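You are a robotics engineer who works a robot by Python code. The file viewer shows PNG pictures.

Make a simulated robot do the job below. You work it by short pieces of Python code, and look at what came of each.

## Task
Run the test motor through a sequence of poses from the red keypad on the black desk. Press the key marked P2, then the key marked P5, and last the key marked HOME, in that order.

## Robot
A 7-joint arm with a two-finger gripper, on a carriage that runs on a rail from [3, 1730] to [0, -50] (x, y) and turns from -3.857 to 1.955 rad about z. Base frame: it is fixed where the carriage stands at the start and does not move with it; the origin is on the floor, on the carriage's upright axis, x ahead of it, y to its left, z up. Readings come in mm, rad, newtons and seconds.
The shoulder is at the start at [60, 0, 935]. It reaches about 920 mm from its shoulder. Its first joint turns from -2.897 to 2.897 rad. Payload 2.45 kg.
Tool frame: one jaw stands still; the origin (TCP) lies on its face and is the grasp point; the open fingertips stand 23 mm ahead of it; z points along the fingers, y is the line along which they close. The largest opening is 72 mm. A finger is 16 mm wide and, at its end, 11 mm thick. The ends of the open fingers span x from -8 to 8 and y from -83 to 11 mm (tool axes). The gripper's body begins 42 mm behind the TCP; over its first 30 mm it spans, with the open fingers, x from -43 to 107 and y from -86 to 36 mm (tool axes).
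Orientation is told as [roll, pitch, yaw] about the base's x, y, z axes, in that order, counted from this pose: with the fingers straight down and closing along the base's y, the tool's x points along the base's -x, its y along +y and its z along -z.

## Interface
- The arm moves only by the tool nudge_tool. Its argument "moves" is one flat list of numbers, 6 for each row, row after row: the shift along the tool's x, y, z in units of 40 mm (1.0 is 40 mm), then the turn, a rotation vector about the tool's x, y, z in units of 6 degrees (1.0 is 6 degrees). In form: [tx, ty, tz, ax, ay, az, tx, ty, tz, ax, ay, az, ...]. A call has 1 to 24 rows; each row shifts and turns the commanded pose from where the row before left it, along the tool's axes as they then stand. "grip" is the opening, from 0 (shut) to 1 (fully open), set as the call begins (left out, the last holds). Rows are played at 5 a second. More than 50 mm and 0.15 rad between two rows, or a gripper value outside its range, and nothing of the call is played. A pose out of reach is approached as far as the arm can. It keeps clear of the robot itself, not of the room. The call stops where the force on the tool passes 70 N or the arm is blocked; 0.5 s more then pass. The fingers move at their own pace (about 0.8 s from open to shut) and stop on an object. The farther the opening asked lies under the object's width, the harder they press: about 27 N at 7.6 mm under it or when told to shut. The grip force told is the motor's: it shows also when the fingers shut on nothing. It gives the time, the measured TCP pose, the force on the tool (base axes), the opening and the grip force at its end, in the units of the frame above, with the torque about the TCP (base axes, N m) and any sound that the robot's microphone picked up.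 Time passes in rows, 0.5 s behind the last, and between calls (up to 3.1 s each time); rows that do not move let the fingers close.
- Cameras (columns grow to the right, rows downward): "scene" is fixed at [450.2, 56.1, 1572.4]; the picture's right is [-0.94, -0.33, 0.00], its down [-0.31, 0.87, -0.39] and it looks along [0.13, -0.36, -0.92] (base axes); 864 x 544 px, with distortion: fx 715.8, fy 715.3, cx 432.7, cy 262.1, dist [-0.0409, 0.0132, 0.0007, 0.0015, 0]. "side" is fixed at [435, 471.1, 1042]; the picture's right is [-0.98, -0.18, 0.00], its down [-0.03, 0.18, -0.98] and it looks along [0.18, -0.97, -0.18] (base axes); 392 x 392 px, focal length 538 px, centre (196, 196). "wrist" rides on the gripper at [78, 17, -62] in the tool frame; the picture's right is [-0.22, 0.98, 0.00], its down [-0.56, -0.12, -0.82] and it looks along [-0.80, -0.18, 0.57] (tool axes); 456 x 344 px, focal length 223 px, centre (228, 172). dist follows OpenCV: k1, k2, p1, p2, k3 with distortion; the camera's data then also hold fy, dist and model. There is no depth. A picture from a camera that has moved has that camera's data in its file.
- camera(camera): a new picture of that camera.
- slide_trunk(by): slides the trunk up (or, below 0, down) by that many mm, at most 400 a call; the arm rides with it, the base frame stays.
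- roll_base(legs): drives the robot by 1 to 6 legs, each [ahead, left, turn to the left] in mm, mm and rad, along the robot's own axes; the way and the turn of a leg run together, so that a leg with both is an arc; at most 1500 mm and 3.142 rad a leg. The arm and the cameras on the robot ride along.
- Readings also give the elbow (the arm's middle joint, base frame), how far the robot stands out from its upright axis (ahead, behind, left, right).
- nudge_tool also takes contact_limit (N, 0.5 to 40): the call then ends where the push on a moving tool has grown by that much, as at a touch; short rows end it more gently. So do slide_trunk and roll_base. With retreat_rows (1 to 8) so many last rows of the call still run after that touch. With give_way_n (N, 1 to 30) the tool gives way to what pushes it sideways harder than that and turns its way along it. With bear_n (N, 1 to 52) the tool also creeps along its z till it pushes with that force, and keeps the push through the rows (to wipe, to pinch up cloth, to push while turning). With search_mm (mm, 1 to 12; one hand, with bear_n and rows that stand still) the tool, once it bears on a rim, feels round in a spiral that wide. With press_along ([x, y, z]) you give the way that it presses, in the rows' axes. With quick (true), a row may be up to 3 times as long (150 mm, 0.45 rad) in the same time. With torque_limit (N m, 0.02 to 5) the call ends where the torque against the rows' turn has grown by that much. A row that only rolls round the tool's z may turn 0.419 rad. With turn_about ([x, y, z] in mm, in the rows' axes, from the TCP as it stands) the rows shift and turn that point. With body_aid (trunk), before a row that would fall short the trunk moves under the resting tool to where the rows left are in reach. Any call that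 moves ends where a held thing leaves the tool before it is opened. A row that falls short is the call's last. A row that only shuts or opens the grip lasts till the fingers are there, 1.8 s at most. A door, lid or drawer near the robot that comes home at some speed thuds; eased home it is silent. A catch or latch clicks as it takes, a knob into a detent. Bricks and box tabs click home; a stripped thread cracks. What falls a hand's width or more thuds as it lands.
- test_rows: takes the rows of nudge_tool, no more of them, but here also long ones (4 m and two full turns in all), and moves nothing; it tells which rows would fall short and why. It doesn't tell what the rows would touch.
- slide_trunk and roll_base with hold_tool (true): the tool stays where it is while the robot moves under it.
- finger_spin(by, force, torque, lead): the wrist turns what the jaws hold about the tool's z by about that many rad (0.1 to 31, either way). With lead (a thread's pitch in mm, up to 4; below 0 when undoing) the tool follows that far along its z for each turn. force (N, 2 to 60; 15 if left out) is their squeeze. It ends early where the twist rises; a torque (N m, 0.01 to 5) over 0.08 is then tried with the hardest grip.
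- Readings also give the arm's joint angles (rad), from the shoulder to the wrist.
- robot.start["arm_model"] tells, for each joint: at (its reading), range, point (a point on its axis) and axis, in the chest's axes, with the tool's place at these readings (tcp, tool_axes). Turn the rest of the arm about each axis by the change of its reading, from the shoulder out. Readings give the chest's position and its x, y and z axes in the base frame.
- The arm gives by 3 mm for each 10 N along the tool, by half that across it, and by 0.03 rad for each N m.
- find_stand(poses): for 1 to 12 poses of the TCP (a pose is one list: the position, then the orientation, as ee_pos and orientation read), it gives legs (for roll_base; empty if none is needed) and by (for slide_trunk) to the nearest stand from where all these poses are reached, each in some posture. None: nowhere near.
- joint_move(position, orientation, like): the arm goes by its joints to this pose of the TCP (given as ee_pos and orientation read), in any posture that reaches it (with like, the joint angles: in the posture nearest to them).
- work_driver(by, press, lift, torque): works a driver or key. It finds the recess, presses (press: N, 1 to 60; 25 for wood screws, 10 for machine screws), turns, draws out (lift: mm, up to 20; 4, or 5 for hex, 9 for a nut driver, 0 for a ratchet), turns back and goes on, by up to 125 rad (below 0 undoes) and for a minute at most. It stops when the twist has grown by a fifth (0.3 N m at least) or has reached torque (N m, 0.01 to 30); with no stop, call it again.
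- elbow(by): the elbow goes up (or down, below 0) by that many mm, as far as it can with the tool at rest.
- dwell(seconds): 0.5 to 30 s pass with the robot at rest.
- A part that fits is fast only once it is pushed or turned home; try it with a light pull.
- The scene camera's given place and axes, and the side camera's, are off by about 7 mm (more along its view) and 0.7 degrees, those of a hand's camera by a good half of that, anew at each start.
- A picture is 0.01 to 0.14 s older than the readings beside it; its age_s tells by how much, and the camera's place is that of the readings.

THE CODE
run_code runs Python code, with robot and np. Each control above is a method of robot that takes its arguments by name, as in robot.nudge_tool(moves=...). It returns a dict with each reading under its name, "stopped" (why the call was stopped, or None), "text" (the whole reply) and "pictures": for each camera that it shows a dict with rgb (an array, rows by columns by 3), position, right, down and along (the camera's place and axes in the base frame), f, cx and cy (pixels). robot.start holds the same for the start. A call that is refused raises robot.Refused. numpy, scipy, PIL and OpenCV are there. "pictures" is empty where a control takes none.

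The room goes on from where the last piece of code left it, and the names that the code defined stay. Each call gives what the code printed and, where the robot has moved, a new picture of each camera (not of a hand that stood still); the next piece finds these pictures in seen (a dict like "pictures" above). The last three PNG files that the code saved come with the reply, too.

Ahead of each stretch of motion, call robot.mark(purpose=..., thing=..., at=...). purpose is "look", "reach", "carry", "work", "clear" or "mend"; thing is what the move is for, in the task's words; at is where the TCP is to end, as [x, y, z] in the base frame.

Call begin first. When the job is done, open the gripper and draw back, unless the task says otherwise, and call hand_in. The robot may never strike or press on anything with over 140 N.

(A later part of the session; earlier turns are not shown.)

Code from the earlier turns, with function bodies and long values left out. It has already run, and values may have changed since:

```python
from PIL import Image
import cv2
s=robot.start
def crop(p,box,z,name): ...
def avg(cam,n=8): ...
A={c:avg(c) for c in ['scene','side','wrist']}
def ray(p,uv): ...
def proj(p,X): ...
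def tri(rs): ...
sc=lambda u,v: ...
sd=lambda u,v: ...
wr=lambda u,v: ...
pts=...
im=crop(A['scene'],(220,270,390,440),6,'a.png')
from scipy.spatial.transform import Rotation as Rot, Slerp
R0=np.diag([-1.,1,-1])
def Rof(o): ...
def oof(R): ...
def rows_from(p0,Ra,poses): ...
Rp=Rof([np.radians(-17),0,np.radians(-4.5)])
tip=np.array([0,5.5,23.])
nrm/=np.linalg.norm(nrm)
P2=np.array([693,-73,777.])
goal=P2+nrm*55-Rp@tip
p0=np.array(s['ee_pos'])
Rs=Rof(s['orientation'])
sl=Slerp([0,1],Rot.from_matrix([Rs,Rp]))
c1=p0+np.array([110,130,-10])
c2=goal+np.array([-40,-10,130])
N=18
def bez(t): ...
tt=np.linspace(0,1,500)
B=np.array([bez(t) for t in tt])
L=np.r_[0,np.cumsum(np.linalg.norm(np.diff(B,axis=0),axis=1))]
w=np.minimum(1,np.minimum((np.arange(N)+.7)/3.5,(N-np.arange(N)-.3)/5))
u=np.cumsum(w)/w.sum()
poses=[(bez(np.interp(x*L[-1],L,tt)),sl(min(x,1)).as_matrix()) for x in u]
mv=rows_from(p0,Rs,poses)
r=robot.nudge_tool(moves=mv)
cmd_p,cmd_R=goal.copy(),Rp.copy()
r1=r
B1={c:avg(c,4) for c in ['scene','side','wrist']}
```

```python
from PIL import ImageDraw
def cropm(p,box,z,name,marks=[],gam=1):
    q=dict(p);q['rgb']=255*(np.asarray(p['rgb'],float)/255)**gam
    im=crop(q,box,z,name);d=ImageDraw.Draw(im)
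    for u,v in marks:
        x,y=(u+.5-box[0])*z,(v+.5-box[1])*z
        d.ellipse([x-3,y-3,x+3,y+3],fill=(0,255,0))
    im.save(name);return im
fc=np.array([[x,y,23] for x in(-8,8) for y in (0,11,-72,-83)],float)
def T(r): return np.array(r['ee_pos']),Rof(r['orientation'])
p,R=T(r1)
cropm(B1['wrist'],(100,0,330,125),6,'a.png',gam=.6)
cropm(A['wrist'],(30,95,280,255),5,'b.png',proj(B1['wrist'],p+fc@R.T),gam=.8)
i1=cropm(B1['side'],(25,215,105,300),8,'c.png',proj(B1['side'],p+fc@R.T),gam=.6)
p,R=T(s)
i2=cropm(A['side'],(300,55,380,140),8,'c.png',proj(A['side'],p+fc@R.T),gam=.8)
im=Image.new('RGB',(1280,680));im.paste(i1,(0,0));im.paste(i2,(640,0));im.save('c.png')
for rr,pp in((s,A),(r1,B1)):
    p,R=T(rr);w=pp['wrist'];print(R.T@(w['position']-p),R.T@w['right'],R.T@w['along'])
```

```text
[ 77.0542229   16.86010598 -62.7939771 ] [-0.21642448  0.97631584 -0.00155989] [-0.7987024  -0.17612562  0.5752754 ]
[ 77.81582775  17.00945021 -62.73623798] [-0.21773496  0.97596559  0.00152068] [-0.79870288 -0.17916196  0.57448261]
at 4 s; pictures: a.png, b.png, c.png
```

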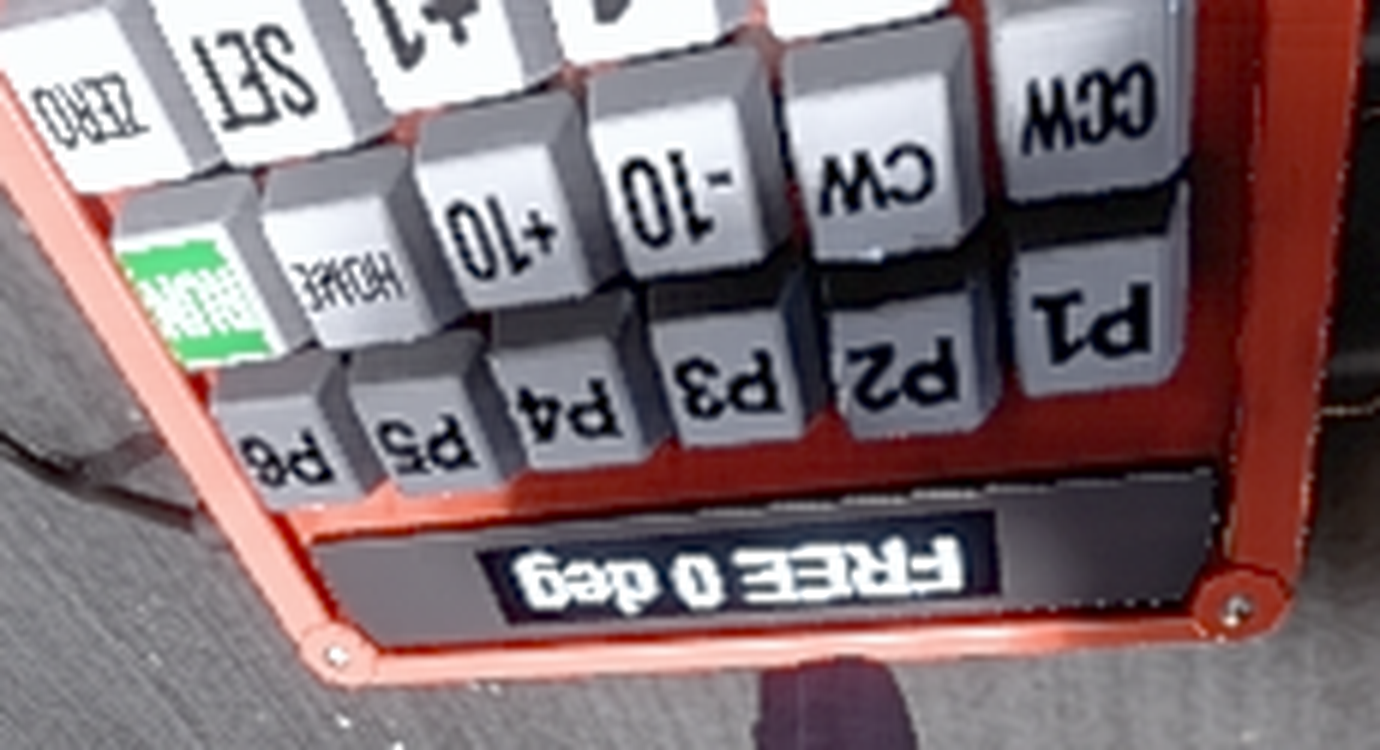

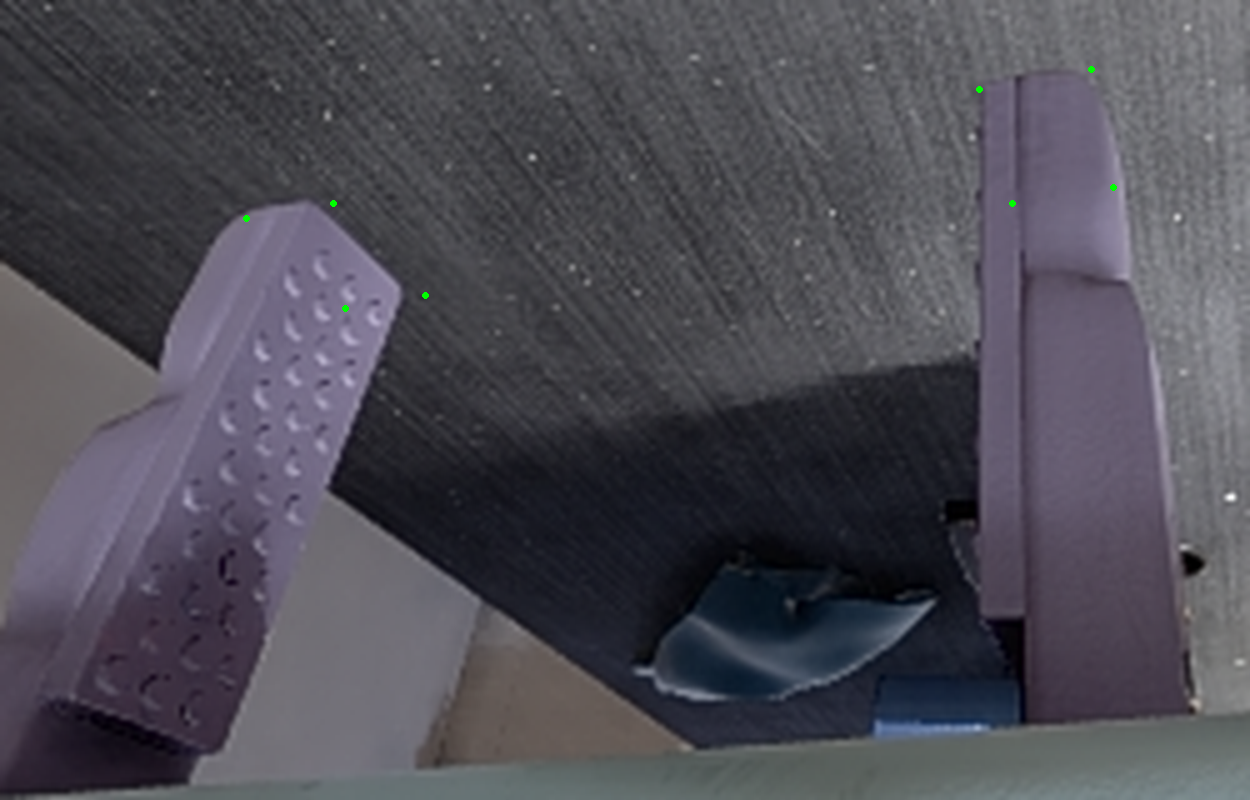

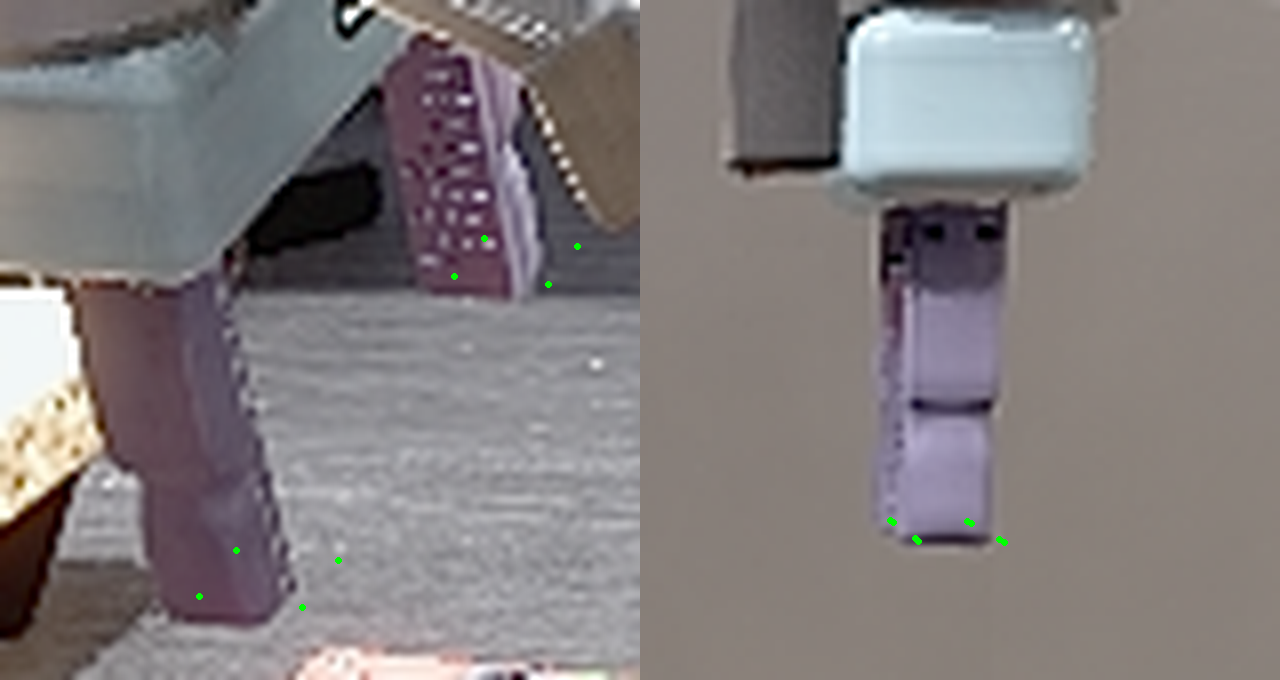

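```python
from scipy.optimize import least_squares
def px(box,z): return lambda u,v:(box[0]+u/z-.5,box[1]+v/z-.5)
w1=px((100,0),6);wf=px((30,95),5);s1=px((25,215),8);s0=px((300,55),8)
def cen(c):
    h=[np.r_[x,1.] for x in c];q=np.cross(np.cross(h[0],h[2]),np.cross(h[1],h[3]));return q[:2]/q[2]
views={'sc':(A['scene'],0),'sd':(A['side'],1),'w0':(A['wrist'],2),'w1':(B1['wrist'],2)}
obs=[]
for k,(a,b,c) in pts.items():
    obs+=[(k,'sc',a,.4),(k,'sd',b,.5)]
    if c: obs.append((k,'w0',c,.7))
kc={'P1':[(1014,252),(1166,233),(1172,383),(1024,396)],'P2':[(829,311),(964,291),(983,426),(853,440)],'P5':[(352,388),(457,373),(500,484),(404,493)],'P6':[(213,405),(312,391),(358,500),(268,510)],'HOME':[(267,213),(381,195),(436,333),(327,349)],'RUN':[(112,245),(222,229),(280,356),(185,371)]}
for k,c in kc.items(): obs.append((k,'w1',w1(*cen(c)),.6))
obs+=[('sFR','w1',w1(337,655),.5),('sFL','w1',w1(1238,607),.5)]
obs+=[('ring','sc',(508,248),.7),('ring','sd',(764/3-.5,877/3-.5),.7),('ring','w0',(896/3-.5,169/3-.5),.7)]
obs+=[('bc','sc',(261,175.5),1),('bc','sd',(143/3-.5,754/3-.5),1),('bc','w0',(941/3-.5,568/3-.5),1),('bc','w1',(336/3-.5,521/3-.5),1)]
def W(r,t): p,R=T(r);return p+R@np.array(t,float)
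known=[(W(r1,(-8,-72.5,23)),'sd',s1(424,292),.6),(W(r1,(8,-72.5,23)),'sd',s1(514,299),.6),(W(r1,(-8,11,23)),'sd',s1(170,617),.6),(W(r1,(8,11,23)),'sd',s1(270,626),.6),(W(s,(-8,11,23)),'sd',s0(265,543),.6),(W(s,(8,11,23)),'sd',s0(351,544),.6),
(W(r1,(8,.5,23)),'w1',wf(984,82),1),(W(r1,(8,11,23)),'w1',wf(1093,66),1.5),(W(r1,(8,-72.5,23)),'w1',wf(309,199),1),(W(r1,(-8,-72.5,23)),'w1',wf(403,290),1)]
def adj(p,c):
    R=np.array([p['right'],p['down'],p['along']]).T
    q=dict(p);q['position']=np.array(p['position'])+R@c[:3]
    R2=R@Rot.from_rotvec(np.radians(c[3:])).as_matrix()
    q['right'],q['down'],q['along']=R2.T;return q
def solve():
    names=sorted({o[0] for o in obs})
    X0=[tri([ray(views[v][0],uv) for k,v,uv,_ in obs if k==n])[0] for n in names]
    sig=np.array([[5,5,8,.5,.5,.5],[5,5,8,.5,.5,.5],[2.5,2.5,4,.3,.3,.3]])
    def res(x):
        C=x[:18].reshape(3,6);X=dict(zip(names,x[18:].reshape(-1,3)))
        V={k:adj(p,C[i]) for k,(p,i) in views.items()}
        return np.concatenate([(C/sig).ravel()]+[(proj(V[v],X[k])[0]-uv)/sg for k,v,uv,sg in obs]+[(proj(V[v],k)[0]-uv)/sg for k,v,uv,sg in known])
    o=least_squares(res,np.r_[np.zeros(18),np.ravel(X0)])
    C=o.x[:18].reshape(3,6);X=dict(zip(names,o.x[18:].reshape(-1,3)))
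    sd_=np.sqrt(np.diag(np.linalg.inv(o.jac.T@o.jac)))[18:].reshape(-1,3)
    print(C.round(2),'rms',np.sqrt(np.mean(o.fun**2)),'max',abs(o.fun).max())
    for n,e in zip(names,sd_): print(n,X[n].round(1),e.round(1))
    print(o.fun[-2*len(known):].round(1))
    return C,X
C,X=solve()
print(np.linalg.norm(X['P1']-X['P6'])/5,np.linalg.norm(X['P1']-X['HOLD'])/3)
ex=X['P1']-X['HOLD']+X['P6']-X['STOP']+X['sFR']-X['sNR']+X['sFL']-X['sNL'];ex/=np.linalg.norm(ex)
ey=X['sFL']-X['sFR']+X['sNL']-X['sNR'];ey/=np.linalg.norm(ey);ez=np.cross(ex,ey);print(ex,ey,ez)
def kcorn(h=7.2): return np.array([X[k]+a*h*ex+b*h*ey for k in ['P1','P2','P5','P6','HOME','RUN'] for a,b in[(0,0),(1,1),(1,-1),(-1,1),(-1,-1)]])
cropm(B1['wrist'],(100,0,330,125),6,'a.png',proj(adj(B1['wrist'],C[2]),kcorn()),gam=.6)
```

```text
[[-2.9   0.54  0.21  0.25 -0.23 -0.57]
 [-1.44  0.04  7.59  0.11  0.4   0.09]
 [ 0.02 -0.17  3.38 -0.04  0.12 -0.1 ]] rms 0.4505727493361525 max 1.4319864550391042
HOLD [634.4 -51.2 777. ] [0.6 0.9 0.9]
HOME [ 671.4 -129.6  784.5] [0.6 0.9 0.8]
P1 [690.8 -55.2 776.5] [0.6 0.7 0.9]
P2 [692.4 -74.3 778.9] [0.6 0.8 0.9]
P5 [ 690.3 -130.9  784.5] [0.6 0.9 0.8]
P6 [ 689.1 -150.   786.5] [0.6 1.  0.8]
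RUN [ 670.3 -148.5  787.1] [0.6 1.  0.8]
STOP [ 632.2 -145.7  787.2] [0.6 1.  0.8]
bc [ 803.2 -283.3  807.6] [1.3 1.7 1.4]
ring [ 489.7 -321.3  748.7] [0.9 1.3 1.1]
sFL [733.3 -43.4 768. ] [0.7 0.7 0.9]
sFR [ 723.6 -169.   781.5] [0.7 1.  0.9]
sNL [621.7 -35.5 768. ] [0.6 0.9 1. ]
sNR [ 611.8 -161.1  781.7] [0.6 1.  0.9]
[ 0.1 -0.5  1.1 -0.4 -1.4  0.2 -0.4  0.6 -0.3  0.1 -0.3  0.1 -0.4 -0.4
  0.  -0.7 -0.3 -0.1  0.2  0.7]
19.064992494462395 18.87742506601692
[ 0.99741548 -0.07174631 -0.00385118] [ 0.07744879  0.9912351  -0.10702645] [0.01149618 0.10645157 0.9942299 ]
at 4 s; pictures: a.png
```

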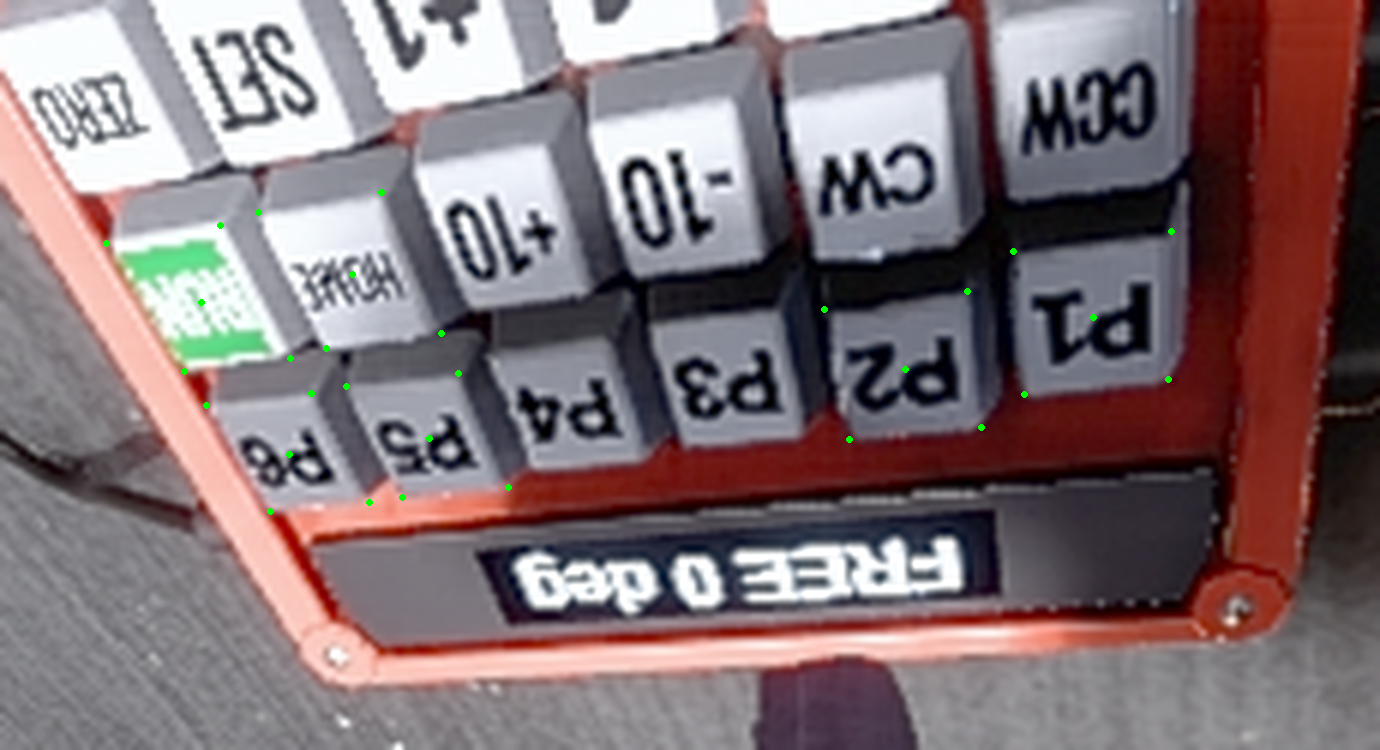

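```python
nrm=np.array([0.008,0.106,0.9943]);nrm/=np.linalg.norm(nrm)
tip=np.array([0,6.5,23.])
def at(k,h): return X[k]+nrm*h-Rp@tip
g=at('P2',10)
print(cmd_p,g)
poses=[(cmd_p+(g-cmd_p)*u,Rp) for u in (.15,.45,.75,.93,1)]
robot.mark(purpose="reach",thing="key marked P2",at=[float(x) for x in g])
r2=robot.nudge_tool(moves=rows_from(cmd_p,cmd_R,poses));cmd_p=g.copy()
print(r2['text'])
B2={c:avg(c,4) for c in ['side','wrist']}
def show(r,B,k):
    p,R=T(r);t=p+R@tip-X[k];print('tip in key axes',np.round([t@ex,t@ey,t@nrm],1))
    F=p+fc@R.T;G=F-np.outer((F-X[k])@nrm,nrm)
    w=adj(B['wrist'],C[2]);sdv=adj(B['side'],C[1])
    cropm(B['wrist'],(60,20,360,200),4,'a.png',proj(w,np.r_[kcorn(7),G[[4,5]]]),gam=.6)
    cropm(B['side'],(0,260,170,392),7,'b.png',proj(sdv,np.r_[F,G[[0,1,4,5]]]),gam=.7)
show(r2,B2,'P2')
```

```text
[693.93978374 -65.49073439 855.2631885 ] [692.50409138 -72.72932137 812.70651083]
clock: 5.5
ee_pos: [691.7, -72.7, 812.1]
orientation: [-0.297, -0.004, -0.078]
wrist_force: [-0.3, -0.5, 0.7]
torque: [0.04, 0.0, 0.01]
width: 72.0
finger_force: 0.1
joint angles: [0.082, 0.939, 0.101, 1.255, -0.777, 1.189, -0.017]
elbow: [410.1, -24.3, 1142.7]
joints allow a turn about the tool's z of: [4.887, -3.142]
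trunk travel left (down, up): [-418.0, 172.0]
robot x, y, heading: [-0.6, -0.5, 0.002]
stands out: [750.0, 228.0, 1941.0, 260.0]
chest position: [0.0, -0.1, 935.0]
chest axes: [[1.0, 0.0, 0.0], [0.0, 1.0, 0.0], [0.0, 0.0, 1.0]]
tip in key axes [-0.7  0.   9.4]
at 5 s; pictures: scene, wrist, side, a.png, b.png
```

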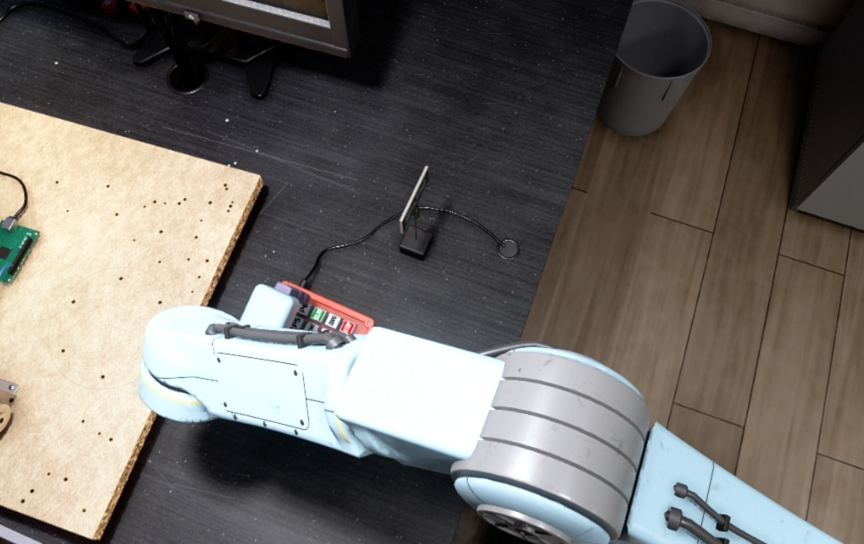

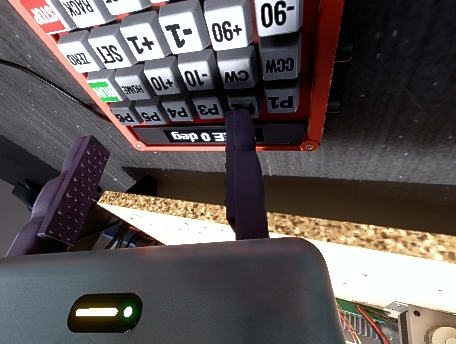

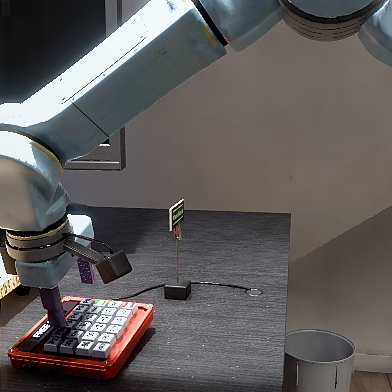

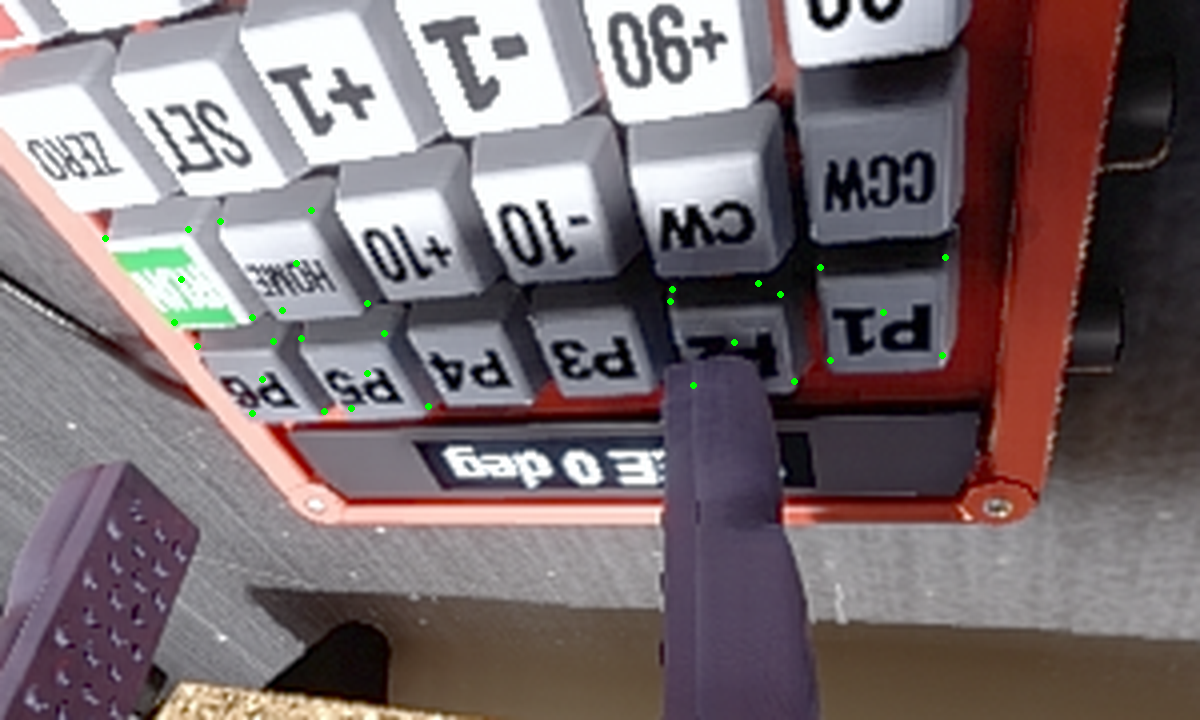

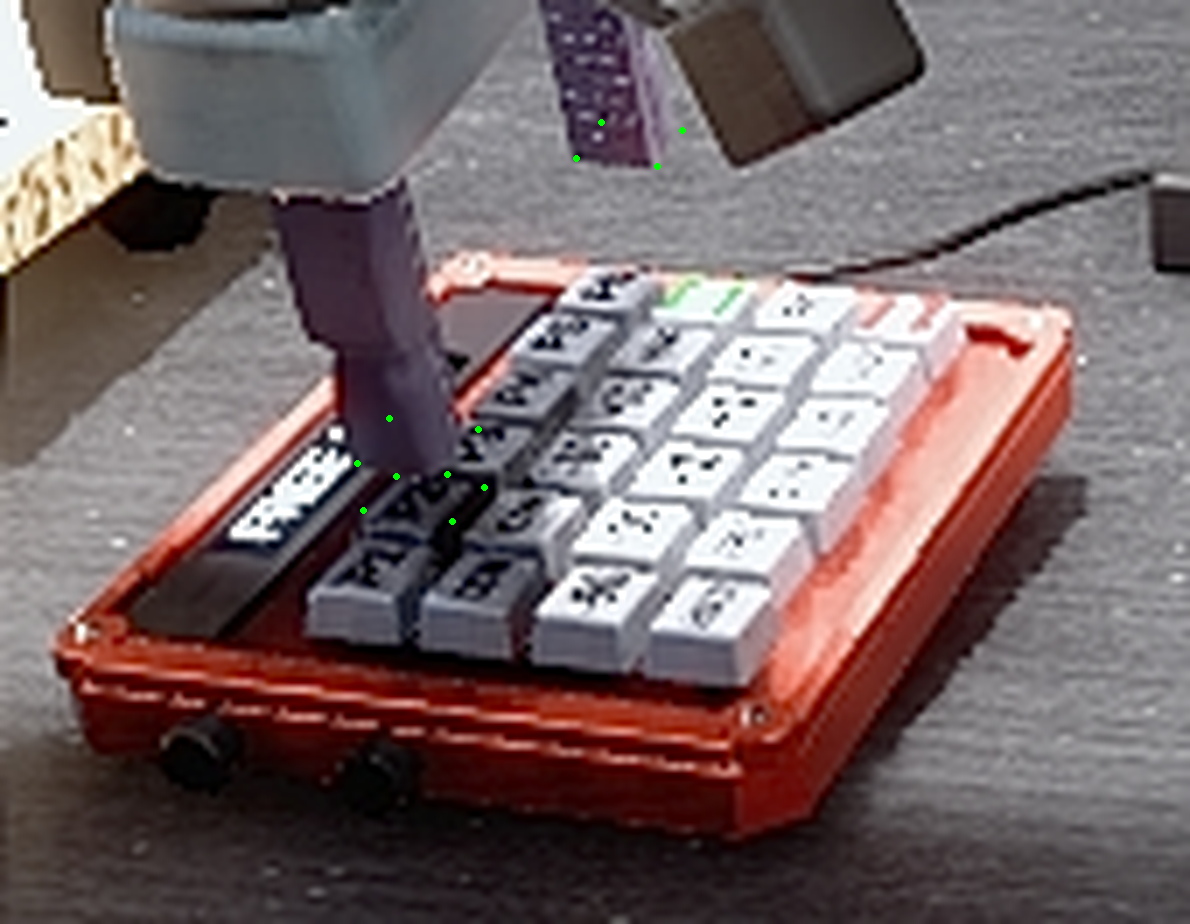

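```python
for rr,pp in((s,A),(r1,B1),(r2,B2)):
    for w in (pp['wrist'],rr['pictures']['wrist']):
        p,R=T(rr);print((R.T@(w['position']-p)).round(2),(R.T@w['right']).round(4),(R.T@w['along']).round(4))
w2=px((60,20),4);s2=px((0,260),7)
views['w2']=(B2['wrist'],2)
kc2={'P1':[(819,281),(945,271),(944,369),(833,374)],'P5':[(305,350),(385,344),(425,415),(353,419)],'HOME':[(224,232),(312,222),(367,316),(286,323)],'RUN':[(110,250),(187,242),(246,325),(176,331)]}
obs+=[(k,'w2',w2(*cen(c)),.7) for k,c in kc2.items()]+[('sFR','w2',w2(316,505),.6),('sFL','w2',w2(996,508),.6)]
known+=[(W(r2,(-8,-72.5,23)),'sd',s2(573,161),.7),(W(r2,(8,-72.5,23)),'sd',s2(653,167),.7)]
C,X=solve()
show(r2,B2,'P2')
```

```text
[ 77.05  16.86 -62.79] [-0.2164  0.9763 -0.0016] [-0.7987 -0.1761  0.5753]
[ 77.05  16.86 -62.79] [-0.2164  0.9763 -0.0016] [-0.7987 -0.1761  0.5753]
Traceback (most recent call last):
  File "code8", line 3, in <module>
    for w in (pp['wrist'],rr['pictures']['wrist']):
                          ~~~~~~~~~~~~~~^^^^^^^^^
KeyError: 'wrist'
at 5 s; pictures: none, as the robot has not moved
```

```python
for rr,pp in((s,A),(r1,B1),(r2,B2)):
    w=pp['wrist']
    p,R=T(rr);print((R.T@(w['position']-p)).round(2),(R.T@w['right']).round(4),(R.T@w['along']).round(4))
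w2=px((60,20),4);s2=px((0,260),7)
views['w2']=(B2['wrist'],2)
kc2={'P1':[(819,281),(945,271),(944,369),(833,374)],'P5':[(305,350),(385,344),(425,415),(353,419)],'HOME':[(224,232),(312,222),(367,316),(286,323)],'RUN':[(110,250),(187,242),(246,325),(176,331)]}
obs+=[(k,'w2',w2(*cen(c)),.7) for k,c in kc2.items()]+[('sFR','w2',w2(316,505),.6),('sFL','w2',w2(996,508),.6)]
known+=[(W(r2,(-8,-72.5,23)),'sd',s2(573,161),.7),(W(r2,(8,-72.5,23)),'sd',s2(653,167),.7)]
C,X=solve()
show(r2,B2,'P2')
```

```text
[ 77.05  16.86 -62.79] [-0.2164  0.9763 -0.0016] [-0.7987 -0.1761  0.5753]
[ 77.82  17.01 -62.74] [-0.2177  0.976   0.0015] [-0.7987 -0.1792  0.5745]
[ 76.78  17.42 -64.74] [-2.193e-01  9.757e-01 -1.000e-04] [-0.7986 -0.1794  0.5744]
[[-4.4   1.51  2.88  0.3  -0.2  -0.71]
 [-2.04  3.16  9.75  0.37  0.43  0.25]
 [-0.26 -1.39  3.13 -0.45  0.3  -0.24]] rms 0.7058773182477188 max 2.3104819780985983
HOLD [634.5 -50.9 777.7] [0.6 0.8 0.9]
HOME [ 671.4 -128.6  785.9] [0.5 0.8 0.7]
P1 [690.4 -54.9 777.8] [0.6 0.6 0.8]
P2 [692.  -73.9 779.7] [0.6 0.7 0.8]
P5 [ 690.1 -129.8  786.1] [0.6 0.8 0.7]
P6 [ 688.9 -149.1  787.7] [0.6 0.9 0.8]
RUN [ 670.4 -147.5  788.4] [0.5 0.9 0.7]
STOP [ 632.4 -145.   788.2] [0.6 0.9 0.8]
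bc [ 802.7 -281.2  809.4] [1.3 1.6 1.3]
ring [ 490.9 -320.9  749.3] [0.8 1.2 1.1]
sFL [732.5 -43.  769.7] [0.7 0.6 0.7]
sFR [ 723.2 -167.6  783.3] [0.7 0.9 0.7]
sNL [621.9 -35.3 768.6] [0.6 0.8 0.9]
sNR [ 612.2 -160.4  782.6] [0.6 0.9 0.8]
[-0.1  0.1  1.1  0.2 -1.7  0.9 -0.5  1.2 -0.  -0.1  0.  -0.2 -0.3  0.6
  0.   0.  -0.5  0.2 -0.   0.9  0.9 -0.   1.3  0.3]
tip in key axes [-0.3 -0.2  8.5]
at 5 s; pictures: a.png, b.png
```

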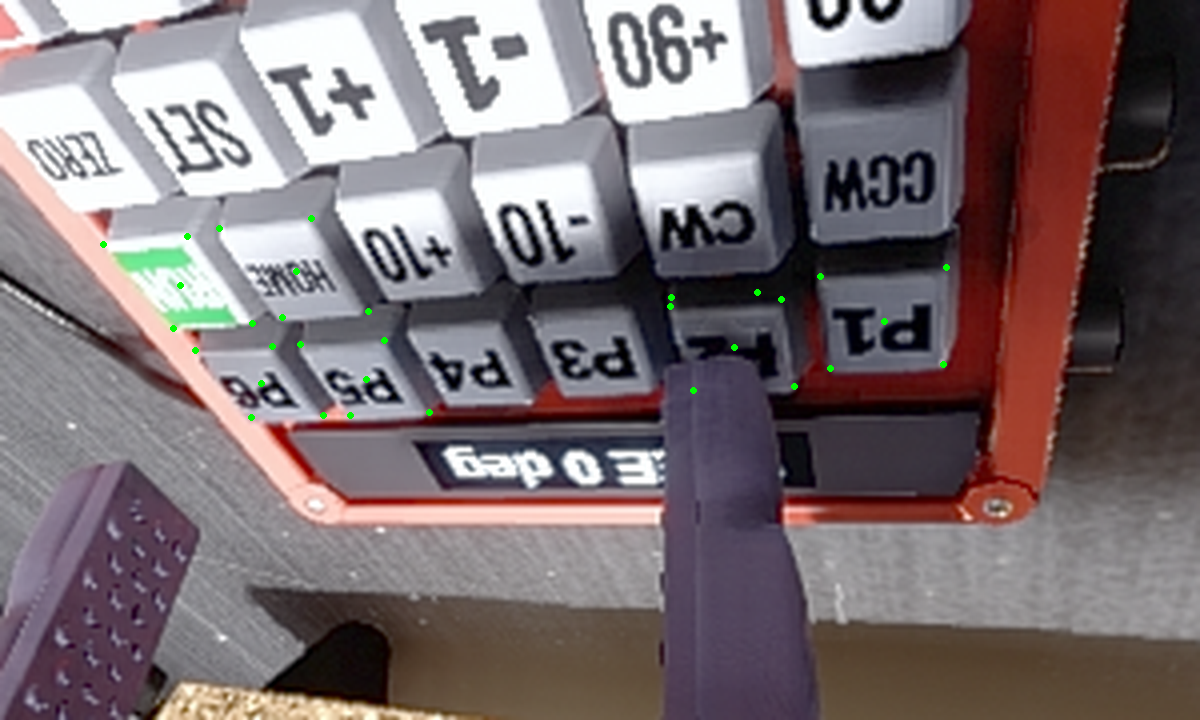

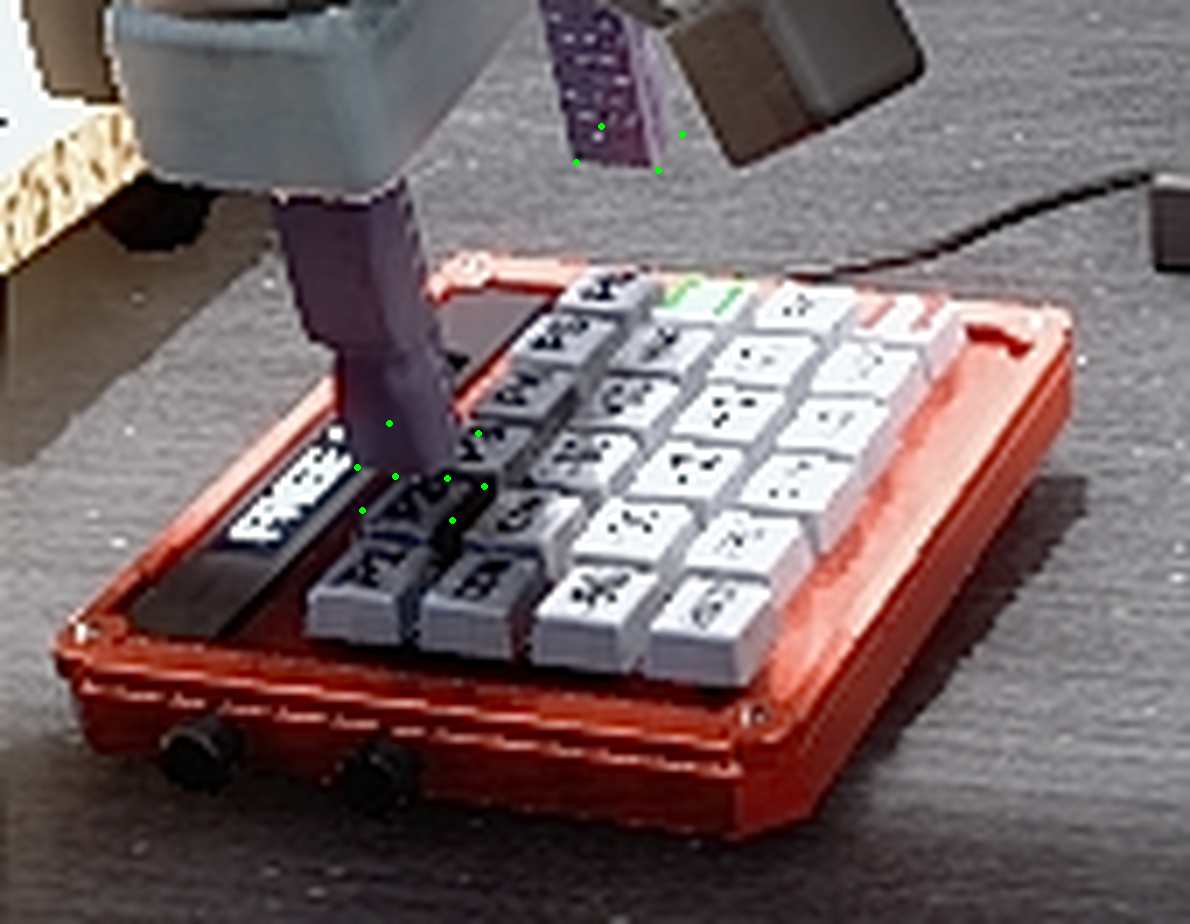

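```python
Ms=[];ts=[]
for rr,pp in((s,A),(r1,B1),(r2,B2)):
    w=pp['wrist'];p,R=T(rr);ts.append(R.T@(w['position']-p));Ms.append(R.T@np.array([w['right'],w['down'],w['along']]).T)
Mh=Rot.from_matrix(Ms).mean().as_matrix();th=np.array([77.6,17,-62.6])
def fixw(rr,w):
    p,R=T(rr);w['position']=p+R@th;w['right'],w['down'],w['along']=(R@Mh).T
for rr,pp in((s,A),(r1,B1),(r2,B2)): fixw(rr,pp['wrist'])
C,X=solve()
show(r2,B2,'P2')
print(robot.camera(camera='wrist')['text'])
```

```text
[[-2.46  0.41 -1.26  0.28 -0.23 -0.59]
 [-0.94 -0.19  7.25  0.1   0.37  0.08]
 [-0.12 -0.21  2.78 -0.12  0.13 -0.21]] rms 0.5317795873359781 max 1.6583376069056044
HOLD [634.3 -51.5 776.8] [0.6 0.8 0.9]
HOME [ 671.4 -130.2  784.1] [0.5 0.9 0.7]
P1 [690.9 -55.6 776. ] [0.6 0.7 0.8]
P2 [692.4 -74.5 778.7] [0.6 0.7 0.8]
P5 [ 690.4 -131.5  784.2] [0.6 0.9 0.7]
P6 [ 689.3 -150.6  786.2] [0.6 0.9 0.8]
RUN [ 670.3 -149.1  786.8] [0.5 0.9 0.7]
STOP [ 632.2 -146.4  786.8] [0.6 0.9 0.8]
bc [ 803.7 -284.   807.4] [1.3 1.7 1.3]
ring [ 489.5 -322.3  748.4] [0.8 1.2 1.1]
sFL [733.5 -43.8 767.7] [0.7 0.6 0.7]
sFR [ 723.7 -169.7  781.3] [0.7 0.9 0.7]
sNL [621.6 -35.8 767.8] [0.6 0.8 0.9]
sNR [ 611.8 -161.7  781.3] [0.6 1.  0.8]
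[-0.1 -0.5  0.9 -0.4 -1.7  0.2 -0.6  0.6 -0.5  0.2 -0.5  0.2 -0.4 -0.4
 -0.  -0.7 -0.1 -0.3  0.4  0.5  0.7 -0.9  1.1 -0.5]
tip in key axes [-0.8  0.2  9.6]
taken
at 5 s; pictures: a.png, b.png
```

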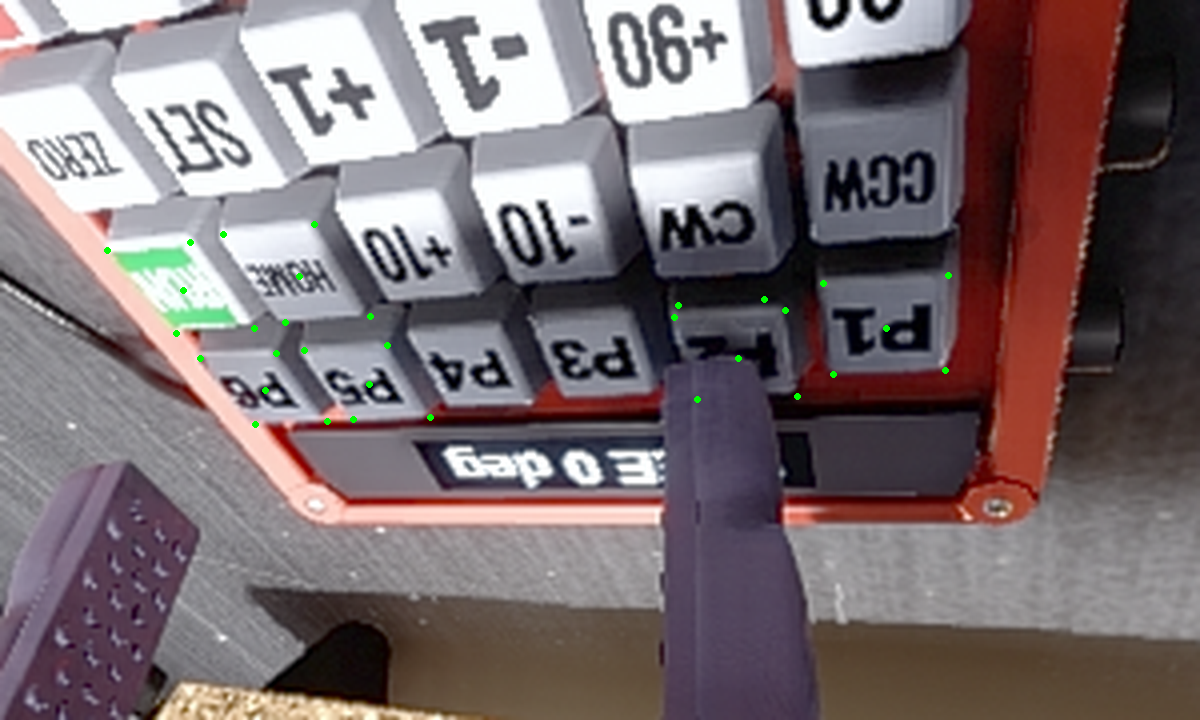

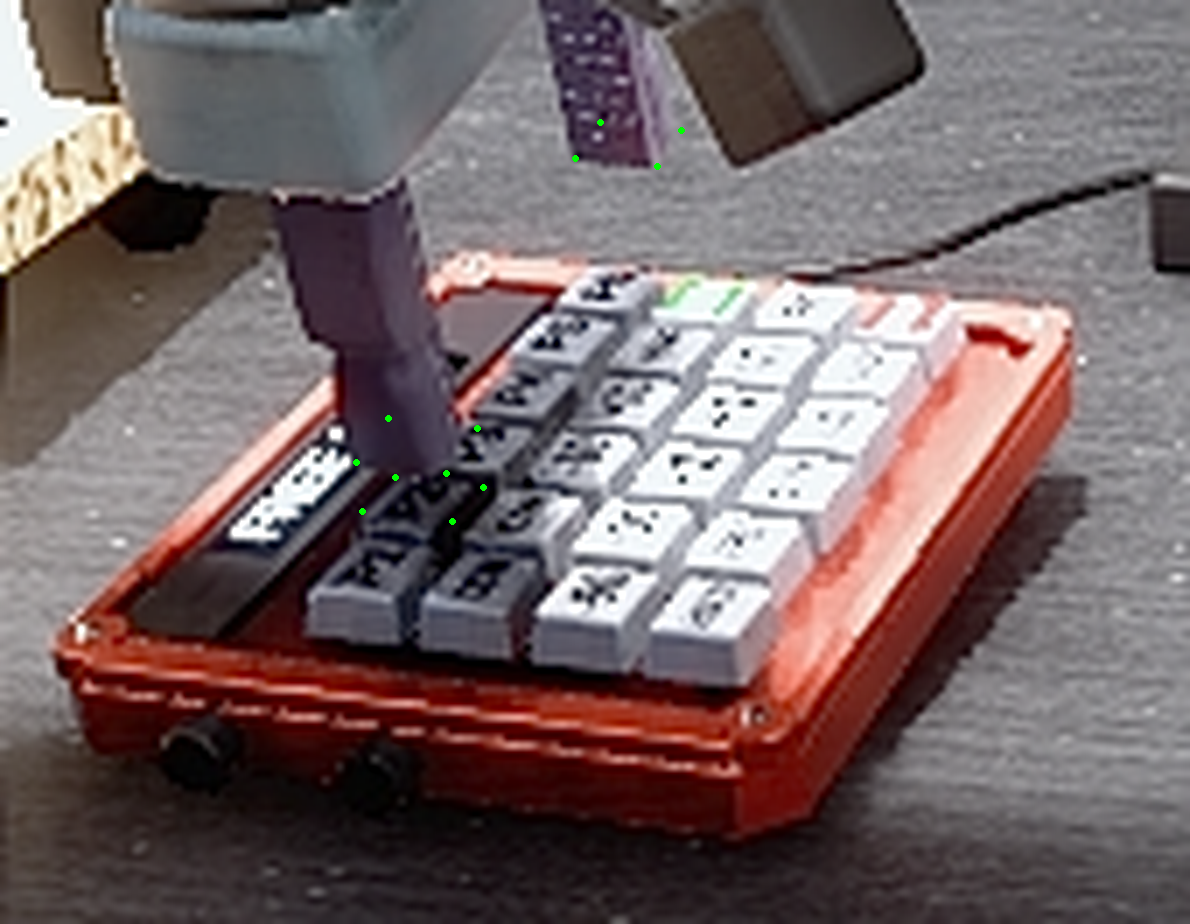

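```python
def press(k,r,bias=(0,0),limit=5,depth=7,up=(7,11)):
    p,R=T(r);t=p+R@tip-X[k];h=t@nrm
    lat=-(t-h*nrm)+bias[0]*ex+bias[1]*ey
    d=[-nrm*(h-2.5)*.55+lat*.7,-nrm*(h-2.5)*.45+lat*.3]
    n=int(np.ceil((depth+2.5)/1.6));d+=[-nrm*(depth+2.5)/n]*n+[nrm*u for u in up]
    mv=[float(x) for v in d for x in list(Rp.T@v/40)+[0,0,0]]
    robot.mark(purpose="work",thing="key marked "+k,at=[float(x) for x in at(k,-4)])
    return robot.nudge_tool(moves=mv,contact_limit=limit,retreat_rows=len(up))
r3=press('P2',r2,bias=(.8,0))
print(r3['text'])
B3={c:avg(c,3) for c in ['side','wrist']};fixw(r3,B3['wrist'])
show(r3,B3,'P2')
```

```text
clock: 8.2
ee_pos: [693.8, -71.8, 818.2]
orientation: [-0.297, -0.002, -0.078]
wrist_force: [-0.2, 0.0, -0.1]
torque: [0.05, -0.01, 0.0]
width: 72.0
finger_force: 0.2
joint angles: [0.08, 0.935, 0.096, 1.241, -0.773, 1.206, -0.033]
elbow: [407.9, -24.2, 1146.6]
joints allow a turn about the tool's z of: [4.887, -3.142]
a touch in row 7; it went on from row 9
trunk travel left (down, up): [-418.0, 172.0]
robot x, y, heading: [-0.6, -0.5, 0.002]
stands out: [751.0, 228.0, 1941.0, 260.0]
chest position: [0.1, -0.1, 935.0]
chest axes: [[1.0, 0.0, -0.0001], [0.0, 1.0, 0.0], [0.0001, 0.0, 1.0]]
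heard: click
tip in key axes [ 1.2  0.6 15.8]
at 8 s; pictures: scene, wrist, side, a.png, b.png
```

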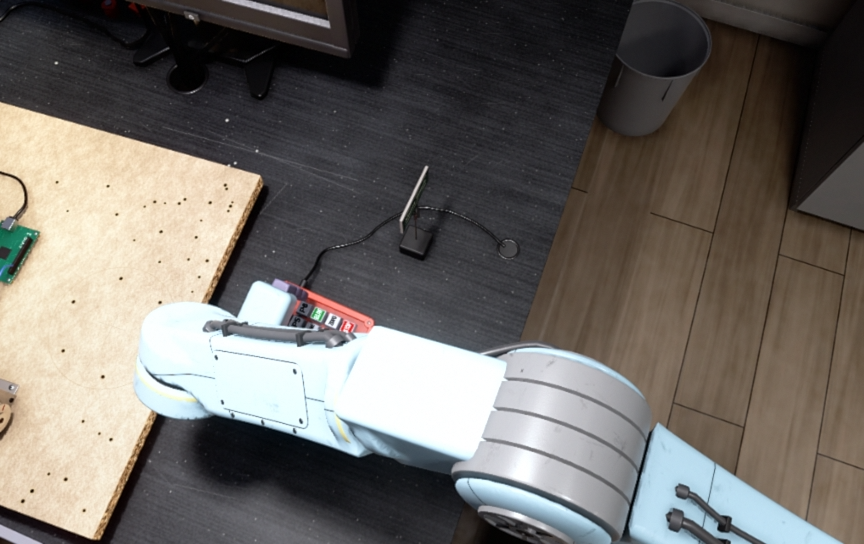

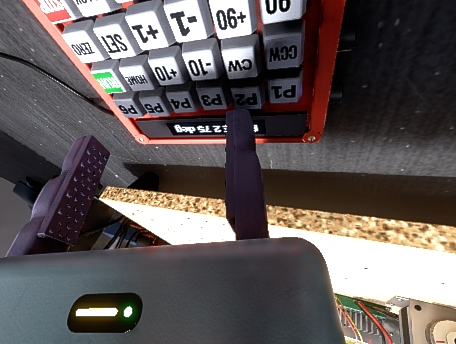

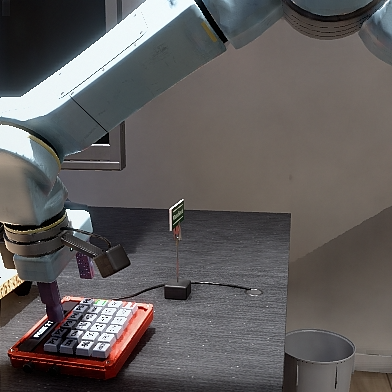

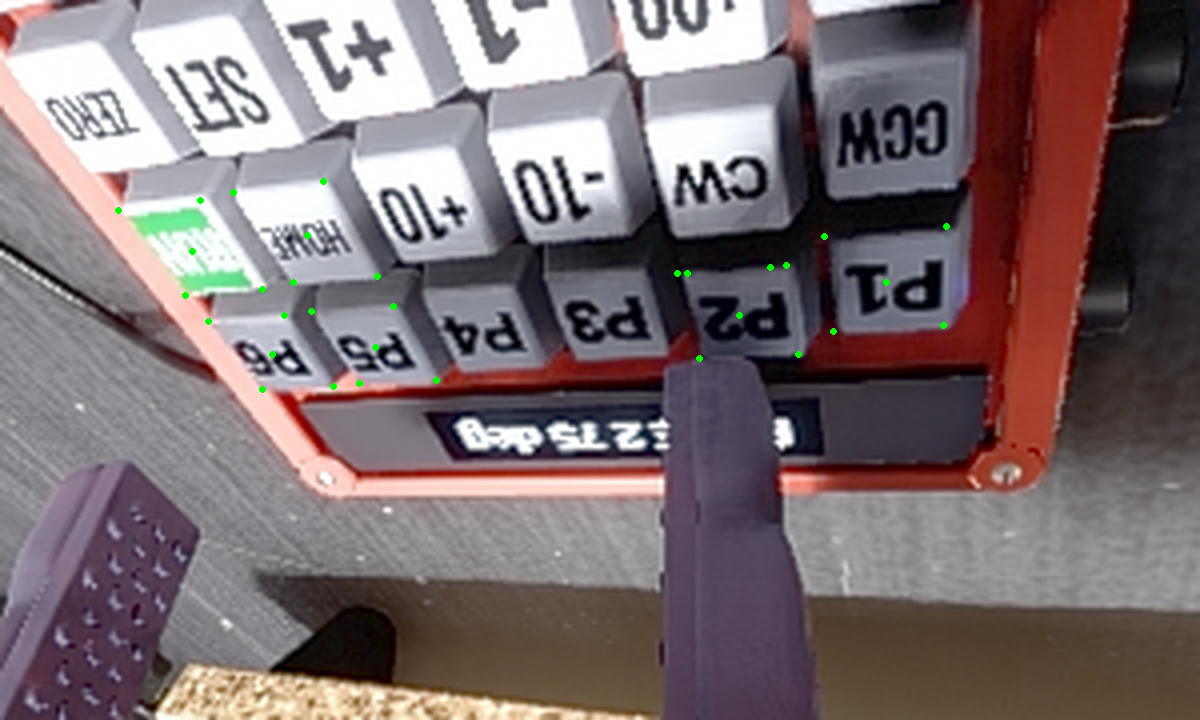

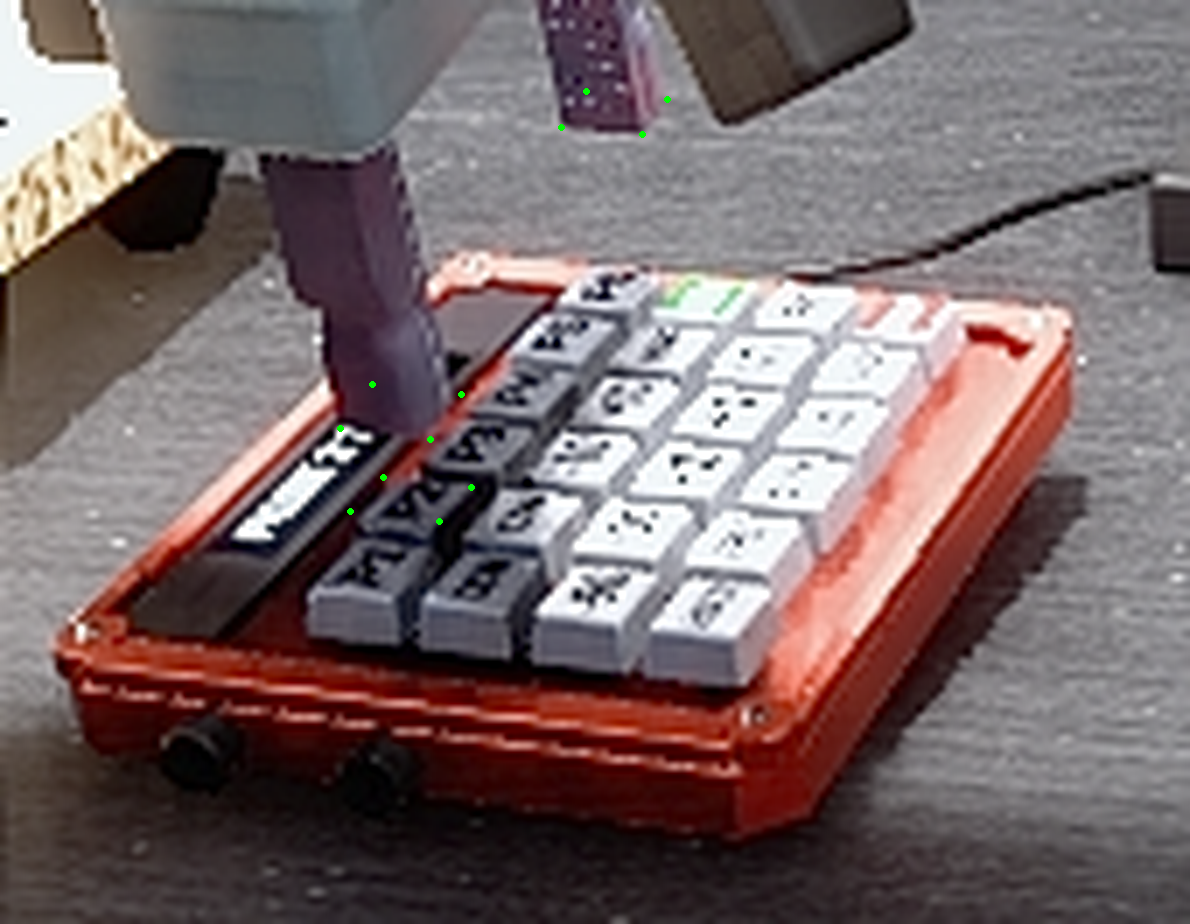

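```python
def over(k,r,us,hs,bias=(0,0)):
    p,R=T(r);g=at(k,10)+bias[0]*ex+bias[1]*ey
    poses=[(p+(g-p)*u+nrm*h,Rp) for u,h in zip(us,hs)]
    robot.mark(purpose="reach",thing="key marked "+k,at=[float(x) for x in g])
    return robot.nudge_tool(moves=rows_from(p,Rp,poses))
r4=over('P5',r3,(.13,.42,.73,.93,1),(1.5,4,4,2,0),bias=(.5,0))
print(r4['text'])
B4={c:avg(c,3) for c in ['side','wrist']};fixw(r4,B4['wrist'])
show(r4,B4,'P5')
```

```text
clock: 9.6
ee_pos: [691.3, -130.0, 820.0]
orientation: [-0.297, -0.004, -0.078]
wrist_force: [-0.2, 0.4, -0.2]
torque: [0.02, 0.02, 0.01]
width: 72.0
finger_force: 0.1
joint angles: [0.168, 0.939, 0.089, 1.23, -0.764, 1.182, -0.117]
elbow: [407.2, -55.4, 1146.3]
joints allow a turn about the tool's z of: [4.887, -2.967]
trunk travel left (down, up): [-418.0, 172.0]
robot x, y, heading: [-0.6, -0.5, 0.002]
stands out: [748.0, 228.0, 1941.0, 260.0]
chest position: [0.0, -0.1, 935.0]
chest axes: [[1.0, 0.0, 0.0], [0.0, 1.0, 0.0], [0.0, 0.0, 1.0]]
tip in key axes [ 0.9 -0.2 11.9]
at 10 s; pictures: scene, wrist, side, a.png, b.png
```

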